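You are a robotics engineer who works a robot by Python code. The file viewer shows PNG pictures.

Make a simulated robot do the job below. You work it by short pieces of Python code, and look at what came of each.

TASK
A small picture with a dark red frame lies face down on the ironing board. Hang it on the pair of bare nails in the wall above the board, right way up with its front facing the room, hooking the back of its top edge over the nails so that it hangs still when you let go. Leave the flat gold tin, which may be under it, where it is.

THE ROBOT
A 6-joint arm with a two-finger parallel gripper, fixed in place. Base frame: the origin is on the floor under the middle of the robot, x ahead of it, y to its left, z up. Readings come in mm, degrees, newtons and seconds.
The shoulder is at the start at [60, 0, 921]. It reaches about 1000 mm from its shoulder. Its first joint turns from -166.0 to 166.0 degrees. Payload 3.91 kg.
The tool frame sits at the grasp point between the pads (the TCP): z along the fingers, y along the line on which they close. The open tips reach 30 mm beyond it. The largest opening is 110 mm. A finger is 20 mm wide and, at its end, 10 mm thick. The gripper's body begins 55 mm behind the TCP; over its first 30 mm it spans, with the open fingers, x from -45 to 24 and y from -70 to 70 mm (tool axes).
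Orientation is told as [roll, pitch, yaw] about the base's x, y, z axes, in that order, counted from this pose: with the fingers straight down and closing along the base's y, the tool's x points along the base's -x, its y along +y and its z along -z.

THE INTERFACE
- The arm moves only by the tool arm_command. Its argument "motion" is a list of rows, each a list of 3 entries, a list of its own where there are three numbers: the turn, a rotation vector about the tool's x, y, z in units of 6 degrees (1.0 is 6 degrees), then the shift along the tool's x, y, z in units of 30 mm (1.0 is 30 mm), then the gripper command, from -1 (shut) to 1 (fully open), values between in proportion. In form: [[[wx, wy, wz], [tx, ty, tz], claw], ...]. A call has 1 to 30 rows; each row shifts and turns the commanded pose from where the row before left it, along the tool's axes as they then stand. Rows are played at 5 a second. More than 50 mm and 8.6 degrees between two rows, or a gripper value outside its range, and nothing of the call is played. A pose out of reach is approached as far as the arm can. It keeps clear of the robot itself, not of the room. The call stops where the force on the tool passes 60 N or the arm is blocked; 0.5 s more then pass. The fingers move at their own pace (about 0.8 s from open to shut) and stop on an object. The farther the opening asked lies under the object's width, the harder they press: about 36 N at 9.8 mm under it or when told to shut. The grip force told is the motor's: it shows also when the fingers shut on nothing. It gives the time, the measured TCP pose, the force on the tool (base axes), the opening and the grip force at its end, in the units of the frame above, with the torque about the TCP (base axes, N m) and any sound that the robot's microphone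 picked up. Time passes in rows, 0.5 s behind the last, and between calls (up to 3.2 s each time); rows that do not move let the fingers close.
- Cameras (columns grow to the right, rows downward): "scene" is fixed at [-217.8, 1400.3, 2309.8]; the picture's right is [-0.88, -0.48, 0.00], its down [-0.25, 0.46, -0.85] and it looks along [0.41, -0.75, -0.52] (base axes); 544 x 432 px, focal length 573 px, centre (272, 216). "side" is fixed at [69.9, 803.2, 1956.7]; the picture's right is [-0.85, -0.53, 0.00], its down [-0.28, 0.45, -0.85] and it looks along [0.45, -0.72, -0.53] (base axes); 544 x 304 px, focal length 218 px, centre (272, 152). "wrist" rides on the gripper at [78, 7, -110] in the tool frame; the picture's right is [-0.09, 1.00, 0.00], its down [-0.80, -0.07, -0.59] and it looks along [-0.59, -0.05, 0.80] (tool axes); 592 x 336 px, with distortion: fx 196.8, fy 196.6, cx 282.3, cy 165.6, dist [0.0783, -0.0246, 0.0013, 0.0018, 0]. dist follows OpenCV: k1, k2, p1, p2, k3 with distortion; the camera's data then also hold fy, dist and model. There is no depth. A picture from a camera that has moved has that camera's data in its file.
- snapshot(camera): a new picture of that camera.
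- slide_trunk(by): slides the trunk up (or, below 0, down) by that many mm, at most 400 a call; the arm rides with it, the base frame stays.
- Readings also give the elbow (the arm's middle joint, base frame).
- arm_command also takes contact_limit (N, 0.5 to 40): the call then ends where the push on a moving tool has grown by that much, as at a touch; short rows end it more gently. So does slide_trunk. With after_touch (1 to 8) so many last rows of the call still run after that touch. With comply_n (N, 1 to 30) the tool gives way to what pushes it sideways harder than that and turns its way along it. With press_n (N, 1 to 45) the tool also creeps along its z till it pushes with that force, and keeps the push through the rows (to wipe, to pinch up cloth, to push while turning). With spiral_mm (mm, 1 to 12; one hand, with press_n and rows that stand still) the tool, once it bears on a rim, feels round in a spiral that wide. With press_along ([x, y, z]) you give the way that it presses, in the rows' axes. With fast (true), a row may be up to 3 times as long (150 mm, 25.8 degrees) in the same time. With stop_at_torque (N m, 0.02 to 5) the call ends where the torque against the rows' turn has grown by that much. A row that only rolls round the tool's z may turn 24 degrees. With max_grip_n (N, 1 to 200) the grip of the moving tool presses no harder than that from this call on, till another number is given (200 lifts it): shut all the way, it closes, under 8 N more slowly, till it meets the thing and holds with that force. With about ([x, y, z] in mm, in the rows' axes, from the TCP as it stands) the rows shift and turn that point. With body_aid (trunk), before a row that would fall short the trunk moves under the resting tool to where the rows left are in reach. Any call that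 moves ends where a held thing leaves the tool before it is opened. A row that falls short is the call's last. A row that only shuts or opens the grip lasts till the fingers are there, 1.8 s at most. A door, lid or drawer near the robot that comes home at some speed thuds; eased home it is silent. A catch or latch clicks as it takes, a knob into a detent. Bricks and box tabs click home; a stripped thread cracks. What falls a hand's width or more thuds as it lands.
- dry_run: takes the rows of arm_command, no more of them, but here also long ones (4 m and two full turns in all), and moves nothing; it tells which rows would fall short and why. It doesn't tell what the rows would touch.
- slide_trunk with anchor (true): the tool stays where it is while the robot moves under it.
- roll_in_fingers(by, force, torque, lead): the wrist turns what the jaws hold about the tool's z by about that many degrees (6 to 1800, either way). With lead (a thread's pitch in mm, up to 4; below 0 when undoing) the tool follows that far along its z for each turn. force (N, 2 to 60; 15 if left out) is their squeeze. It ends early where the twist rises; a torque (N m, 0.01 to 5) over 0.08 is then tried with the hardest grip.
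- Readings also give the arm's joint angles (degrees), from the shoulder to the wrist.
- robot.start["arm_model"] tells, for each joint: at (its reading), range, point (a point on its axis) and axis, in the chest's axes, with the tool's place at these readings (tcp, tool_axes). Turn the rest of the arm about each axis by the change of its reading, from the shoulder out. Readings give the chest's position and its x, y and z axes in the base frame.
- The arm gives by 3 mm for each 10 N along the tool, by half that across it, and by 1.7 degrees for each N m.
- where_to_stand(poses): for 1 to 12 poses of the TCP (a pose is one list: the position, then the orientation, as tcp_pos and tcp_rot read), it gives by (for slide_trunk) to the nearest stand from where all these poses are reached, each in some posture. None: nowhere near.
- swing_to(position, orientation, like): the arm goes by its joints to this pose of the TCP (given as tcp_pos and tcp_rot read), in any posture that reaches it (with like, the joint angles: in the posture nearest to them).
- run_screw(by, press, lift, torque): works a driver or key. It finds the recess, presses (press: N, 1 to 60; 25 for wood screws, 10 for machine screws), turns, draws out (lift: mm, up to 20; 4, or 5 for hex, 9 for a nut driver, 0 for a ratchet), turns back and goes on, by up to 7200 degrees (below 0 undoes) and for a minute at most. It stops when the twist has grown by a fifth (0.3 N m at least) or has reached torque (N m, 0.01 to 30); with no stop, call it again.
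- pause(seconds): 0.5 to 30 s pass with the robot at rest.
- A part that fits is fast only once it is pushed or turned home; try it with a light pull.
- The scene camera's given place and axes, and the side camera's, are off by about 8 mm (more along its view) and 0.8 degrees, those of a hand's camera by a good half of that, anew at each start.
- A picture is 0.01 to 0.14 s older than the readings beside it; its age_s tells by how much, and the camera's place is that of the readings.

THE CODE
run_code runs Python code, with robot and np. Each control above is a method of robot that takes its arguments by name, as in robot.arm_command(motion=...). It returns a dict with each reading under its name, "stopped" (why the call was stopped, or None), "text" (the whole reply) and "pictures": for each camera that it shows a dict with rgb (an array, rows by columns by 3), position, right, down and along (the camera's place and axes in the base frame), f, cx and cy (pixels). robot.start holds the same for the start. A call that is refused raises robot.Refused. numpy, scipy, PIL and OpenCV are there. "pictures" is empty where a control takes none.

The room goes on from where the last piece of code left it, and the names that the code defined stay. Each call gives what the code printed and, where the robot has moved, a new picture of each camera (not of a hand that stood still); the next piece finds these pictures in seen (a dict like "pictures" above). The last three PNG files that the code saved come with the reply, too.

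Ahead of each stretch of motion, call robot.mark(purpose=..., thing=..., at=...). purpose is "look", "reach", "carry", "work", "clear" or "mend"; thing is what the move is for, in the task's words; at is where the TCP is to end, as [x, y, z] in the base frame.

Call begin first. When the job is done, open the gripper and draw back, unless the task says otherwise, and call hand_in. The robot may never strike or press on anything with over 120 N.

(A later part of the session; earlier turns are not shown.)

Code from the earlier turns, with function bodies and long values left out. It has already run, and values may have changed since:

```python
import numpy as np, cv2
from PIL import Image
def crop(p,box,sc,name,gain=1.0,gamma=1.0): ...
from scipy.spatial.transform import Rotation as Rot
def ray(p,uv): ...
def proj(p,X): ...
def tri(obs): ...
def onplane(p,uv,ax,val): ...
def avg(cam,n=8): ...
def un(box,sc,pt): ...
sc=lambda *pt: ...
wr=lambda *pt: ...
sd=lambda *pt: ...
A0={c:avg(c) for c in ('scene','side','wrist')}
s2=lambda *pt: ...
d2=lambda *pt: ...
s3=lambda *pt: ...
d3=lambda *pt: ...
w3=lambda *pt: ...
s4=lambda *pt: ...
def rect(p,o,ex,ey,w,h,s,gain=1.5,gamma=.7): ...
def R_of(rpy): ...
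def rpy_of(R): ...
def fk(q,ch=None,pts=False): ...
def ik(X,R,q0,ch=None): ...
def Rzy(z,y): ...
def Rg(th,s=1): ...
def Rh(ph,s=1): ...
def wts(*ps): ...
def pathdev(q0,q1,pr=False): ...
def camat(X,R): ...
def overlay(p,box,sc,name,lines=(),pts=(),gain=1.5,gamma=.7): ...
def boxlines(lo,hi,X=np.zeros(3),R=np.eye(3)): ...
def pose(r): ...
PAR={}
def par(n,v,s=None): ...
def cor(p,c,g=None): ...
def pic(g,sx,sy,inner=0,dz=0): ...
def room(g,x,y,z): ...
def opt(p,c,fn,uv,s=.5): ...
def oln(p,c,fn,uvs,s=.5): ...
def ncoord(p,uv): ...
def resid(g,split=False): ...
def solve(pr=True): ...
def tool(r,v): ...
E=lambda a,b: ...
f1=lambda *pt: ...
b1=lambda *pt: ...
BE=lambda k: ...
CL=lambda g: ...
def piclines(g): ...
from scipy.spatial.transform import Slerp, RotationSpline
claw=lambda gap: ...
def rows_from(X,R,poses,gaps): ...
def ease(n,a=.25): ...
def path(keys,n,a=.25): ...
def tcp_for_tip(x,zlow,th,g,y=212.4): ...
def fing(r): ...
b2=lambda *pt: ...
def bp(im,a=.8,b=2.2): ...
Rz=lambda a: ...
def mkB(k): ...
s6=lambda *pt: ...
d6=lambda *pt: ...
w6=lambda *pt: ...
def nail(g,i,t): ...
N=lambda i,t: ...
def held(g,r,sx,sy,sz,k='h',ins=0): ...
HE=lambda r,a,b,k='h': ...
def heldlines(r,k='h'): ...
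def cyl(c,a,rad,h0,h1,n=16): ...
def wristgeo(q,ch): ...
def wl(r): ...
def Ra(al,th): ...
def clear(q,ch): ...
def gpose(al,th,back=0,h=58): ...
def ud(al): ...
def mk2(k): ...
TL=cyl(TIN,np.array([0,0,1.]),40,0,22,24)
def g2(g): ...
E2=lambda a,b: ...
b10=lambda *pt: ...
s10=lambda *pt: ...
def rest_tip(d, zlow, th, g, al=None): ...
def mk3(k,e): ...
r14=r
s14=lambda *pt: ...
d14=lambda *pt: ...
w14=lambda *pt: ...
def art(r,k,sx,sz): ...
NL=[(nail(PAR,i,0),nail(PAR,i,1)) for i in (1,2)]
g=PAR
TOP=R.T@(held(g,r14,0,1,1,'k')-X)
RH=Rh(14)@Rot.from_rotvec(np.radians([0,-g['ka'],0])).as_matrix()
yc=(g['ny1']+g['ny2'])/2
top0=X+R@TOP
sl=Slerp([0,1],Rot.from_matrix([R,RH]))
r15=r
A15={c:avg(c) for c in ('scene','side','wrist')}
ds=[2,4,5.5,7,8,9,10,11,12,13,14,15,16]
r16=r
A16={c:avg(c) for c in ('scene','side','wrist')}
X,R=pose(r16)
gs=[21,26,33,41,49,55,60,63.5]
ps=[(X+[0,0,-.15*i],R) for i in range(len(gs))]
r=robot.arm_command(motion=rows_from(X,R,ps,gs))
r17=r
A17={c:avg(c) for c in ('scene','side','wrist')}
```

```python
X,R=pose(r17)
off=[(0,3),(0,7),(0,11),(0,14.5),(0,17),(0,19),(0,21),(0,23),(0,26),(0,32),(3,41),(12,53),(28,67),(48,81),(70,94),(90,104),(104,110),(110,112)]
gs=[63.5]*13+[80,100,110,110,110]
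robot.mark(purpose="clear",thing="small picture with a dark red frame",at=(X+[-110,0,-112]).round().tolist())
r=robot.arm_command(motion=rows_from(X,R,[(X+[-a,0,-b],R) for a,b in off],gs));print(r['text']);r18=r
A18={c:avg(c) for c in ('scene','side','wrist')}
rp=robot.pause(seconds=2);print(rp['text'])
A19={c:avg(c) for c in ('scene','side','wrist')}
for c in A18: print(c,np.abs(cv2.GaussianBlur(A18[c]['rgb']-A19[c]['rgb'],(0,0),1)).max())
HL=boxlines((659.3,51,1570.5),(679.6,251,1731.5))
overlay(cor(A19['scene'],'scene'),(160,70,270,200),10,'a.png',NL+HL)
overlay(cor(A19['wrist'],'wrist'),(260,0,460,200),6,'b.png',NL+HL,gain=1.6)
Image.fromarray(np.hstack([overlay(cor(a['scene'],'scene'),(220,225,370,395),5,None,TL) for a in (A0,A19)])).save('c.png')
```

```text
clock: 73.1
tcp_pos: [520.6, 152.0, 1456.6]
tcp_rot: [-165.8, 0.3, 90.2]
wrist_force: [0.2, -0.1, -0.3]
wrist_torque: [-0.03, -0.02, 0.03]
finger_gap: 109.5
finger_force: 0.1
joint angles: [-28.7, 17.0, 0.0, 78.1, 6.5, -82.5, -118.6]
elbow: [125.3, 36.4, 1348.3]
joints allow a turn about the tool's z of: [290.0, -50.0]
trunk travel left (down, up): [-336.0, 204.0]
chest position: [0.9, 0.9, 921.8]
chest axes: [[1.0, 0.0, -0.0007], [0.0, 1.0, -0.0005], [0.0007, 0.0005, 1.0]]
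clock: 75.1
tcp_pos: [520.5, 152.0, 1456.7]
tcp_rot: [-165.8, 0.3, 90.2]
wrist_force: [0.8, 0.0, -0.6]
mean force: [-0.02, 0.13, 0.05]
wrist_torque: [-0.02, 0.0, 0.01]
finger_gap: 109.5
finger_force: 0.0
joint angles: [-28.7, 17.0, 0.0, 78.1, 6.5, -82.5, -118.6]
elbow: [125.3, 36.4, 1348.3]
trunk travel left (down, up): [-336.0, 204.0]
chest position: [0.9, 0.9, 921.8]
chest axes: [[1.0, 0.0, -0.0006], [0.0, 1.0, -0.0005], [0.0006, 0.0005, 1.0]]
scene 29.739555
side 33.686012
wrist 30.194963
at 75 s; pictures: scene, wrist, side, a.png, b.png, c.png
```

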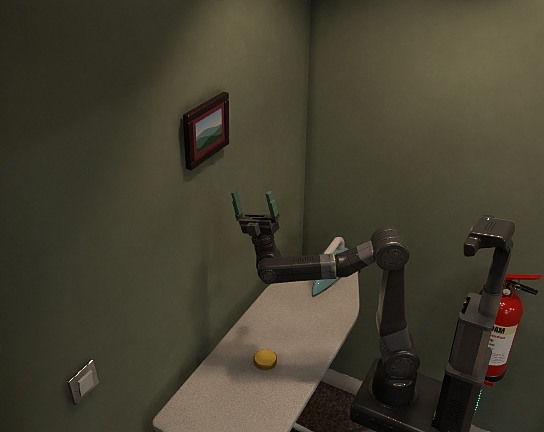

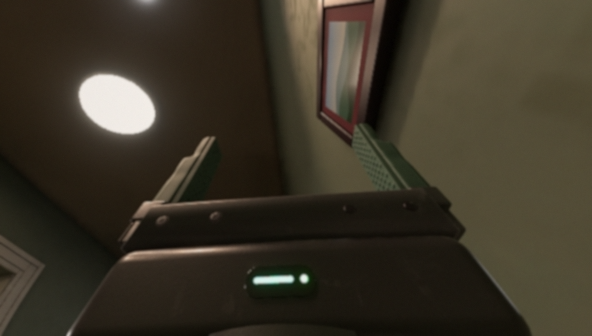

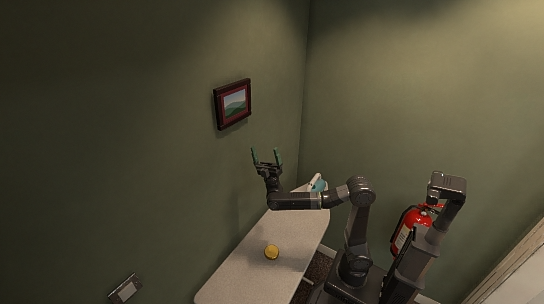

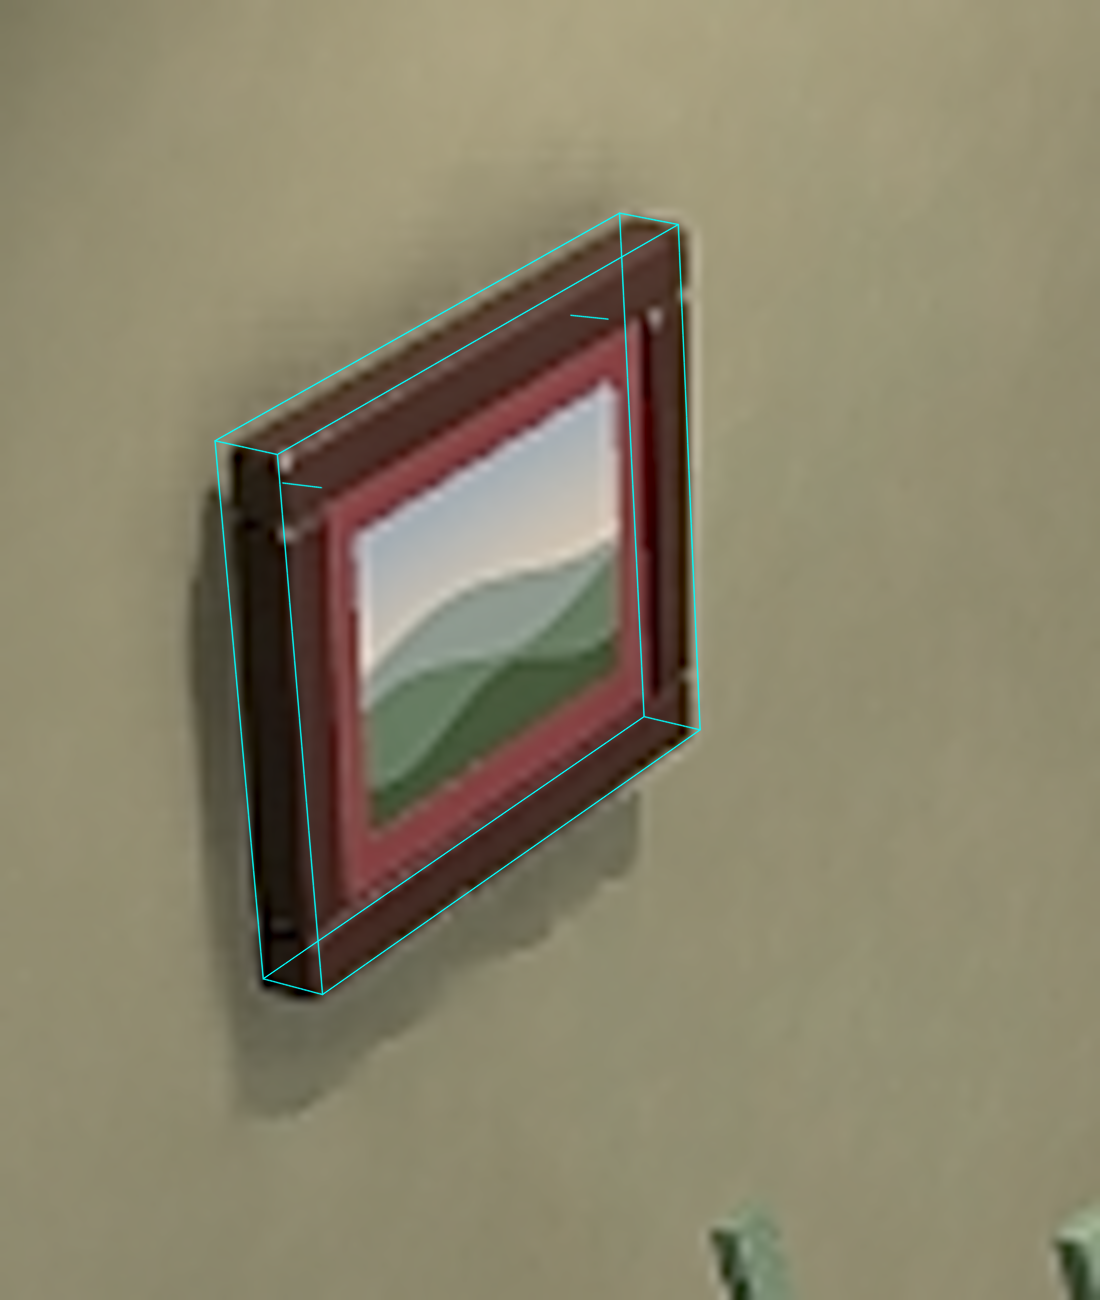

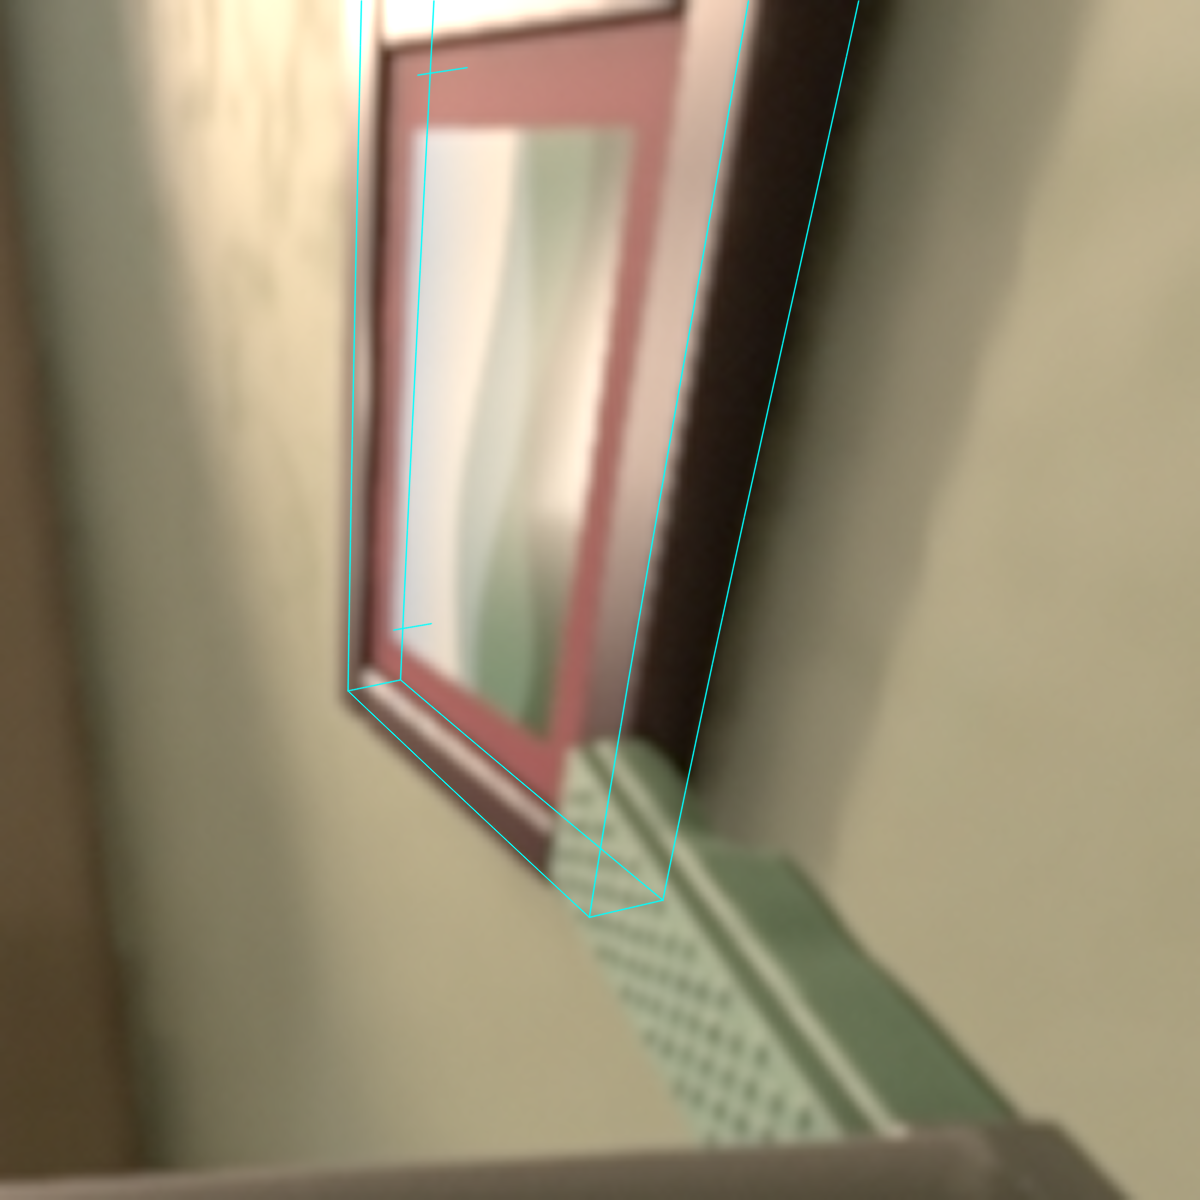

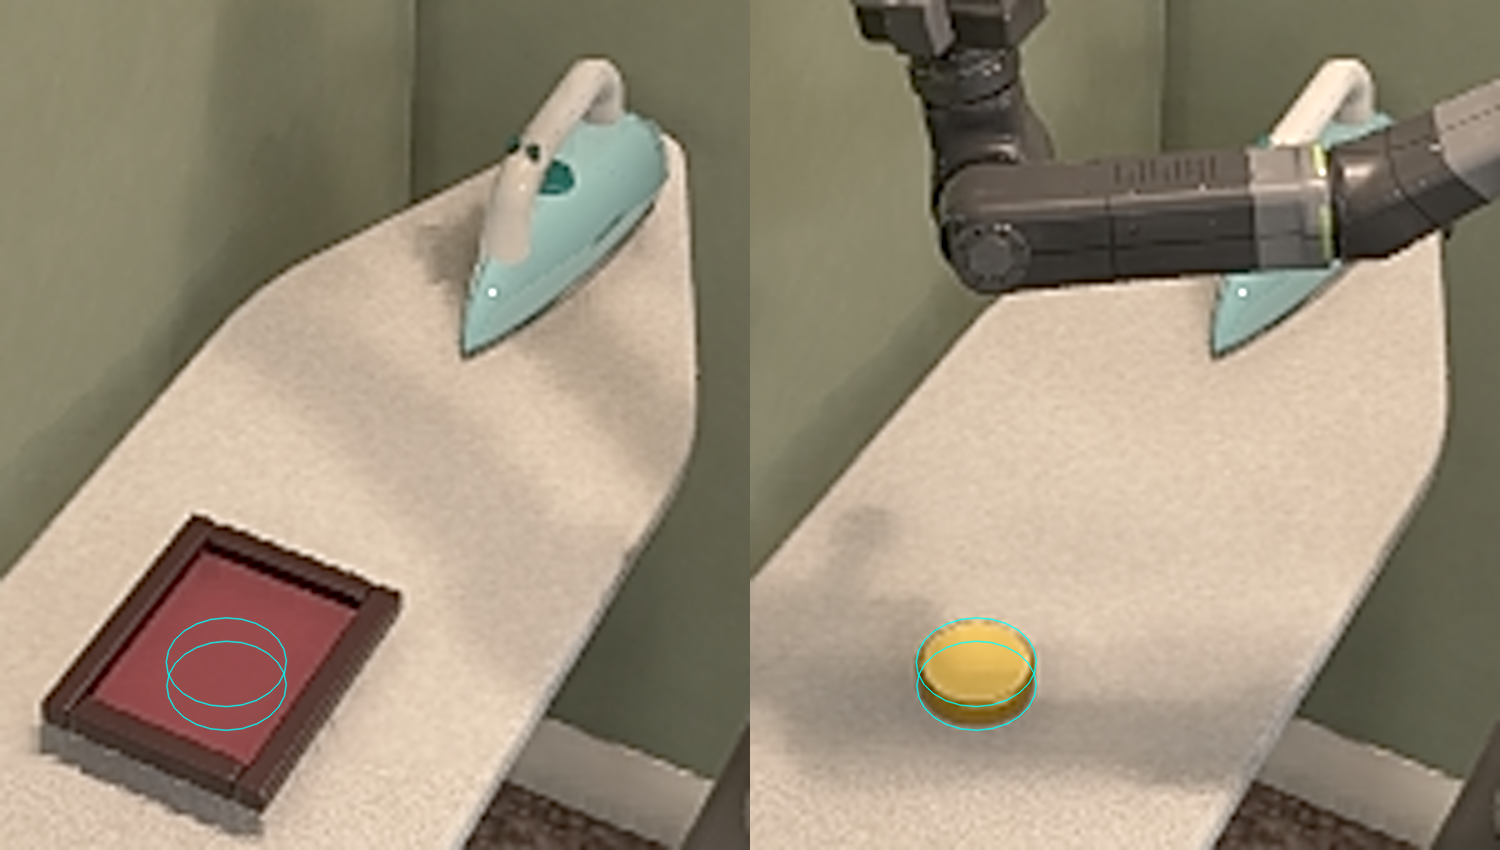

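```python
A20={c:avg(c) for c in ('scene','side','wrist')}
for nm,a,b in (('18-19',A18,A19),('19-20',A19,A20)):
    for c,(x0,y0,x1,y1) in dict(scene=(178,86,235,175),side=(208,74,256,135),wrist=(312,0,410,115)).items():
        D=np.abs(cv2.GaussianBlur(a[c]['rgb']-b[c]['rgb'],(0,0),1)).max(2)
        print(nm,c,'max at',np.unravel_index(D.argmax(),D.shape)[::-1],round(float(D.max()),1),'in picture region',round(float(D[y0:y1,x0:x1].max()),1))
Image.fromarray(np.clip(np.abs(A18['scene']['rgb']-A19['scene']['rgb'])*8,0,255).astype(np.uint8)).save('a.png')
```

```text
18-19 scene max at (np.int64(477), np.int64(404)) 29.7 in picture region 0.6
18-19 side max at (np.int64(412), np.int64(230)) 33.7 in picture region 0.6
18-19 wrist max at (np.int64(362), np.int64(0)) 30.2 in picture region 30.2
19-20 scene max at (np.int64(83), np.int64(279)) 0.8 in picture region 0.6
19-20 side max at (np.int64(253), np.int64(79)) 0.8 in picture region 0.8
19-20 wrist max at (np.int64(337), np.int64(0)) 1.9 in picture region 1.9
at 75 s; pictures: a.png
```

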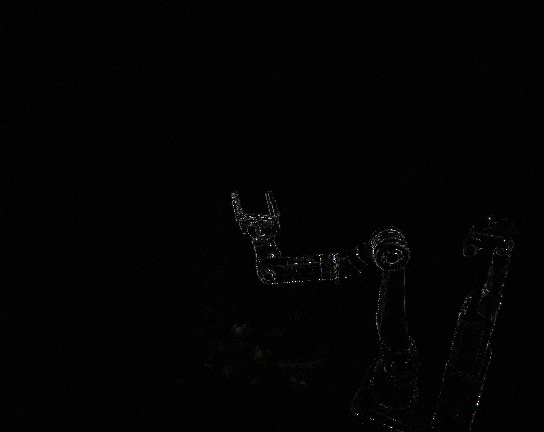

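Request:
hand_in()

```text
Handed in.
```

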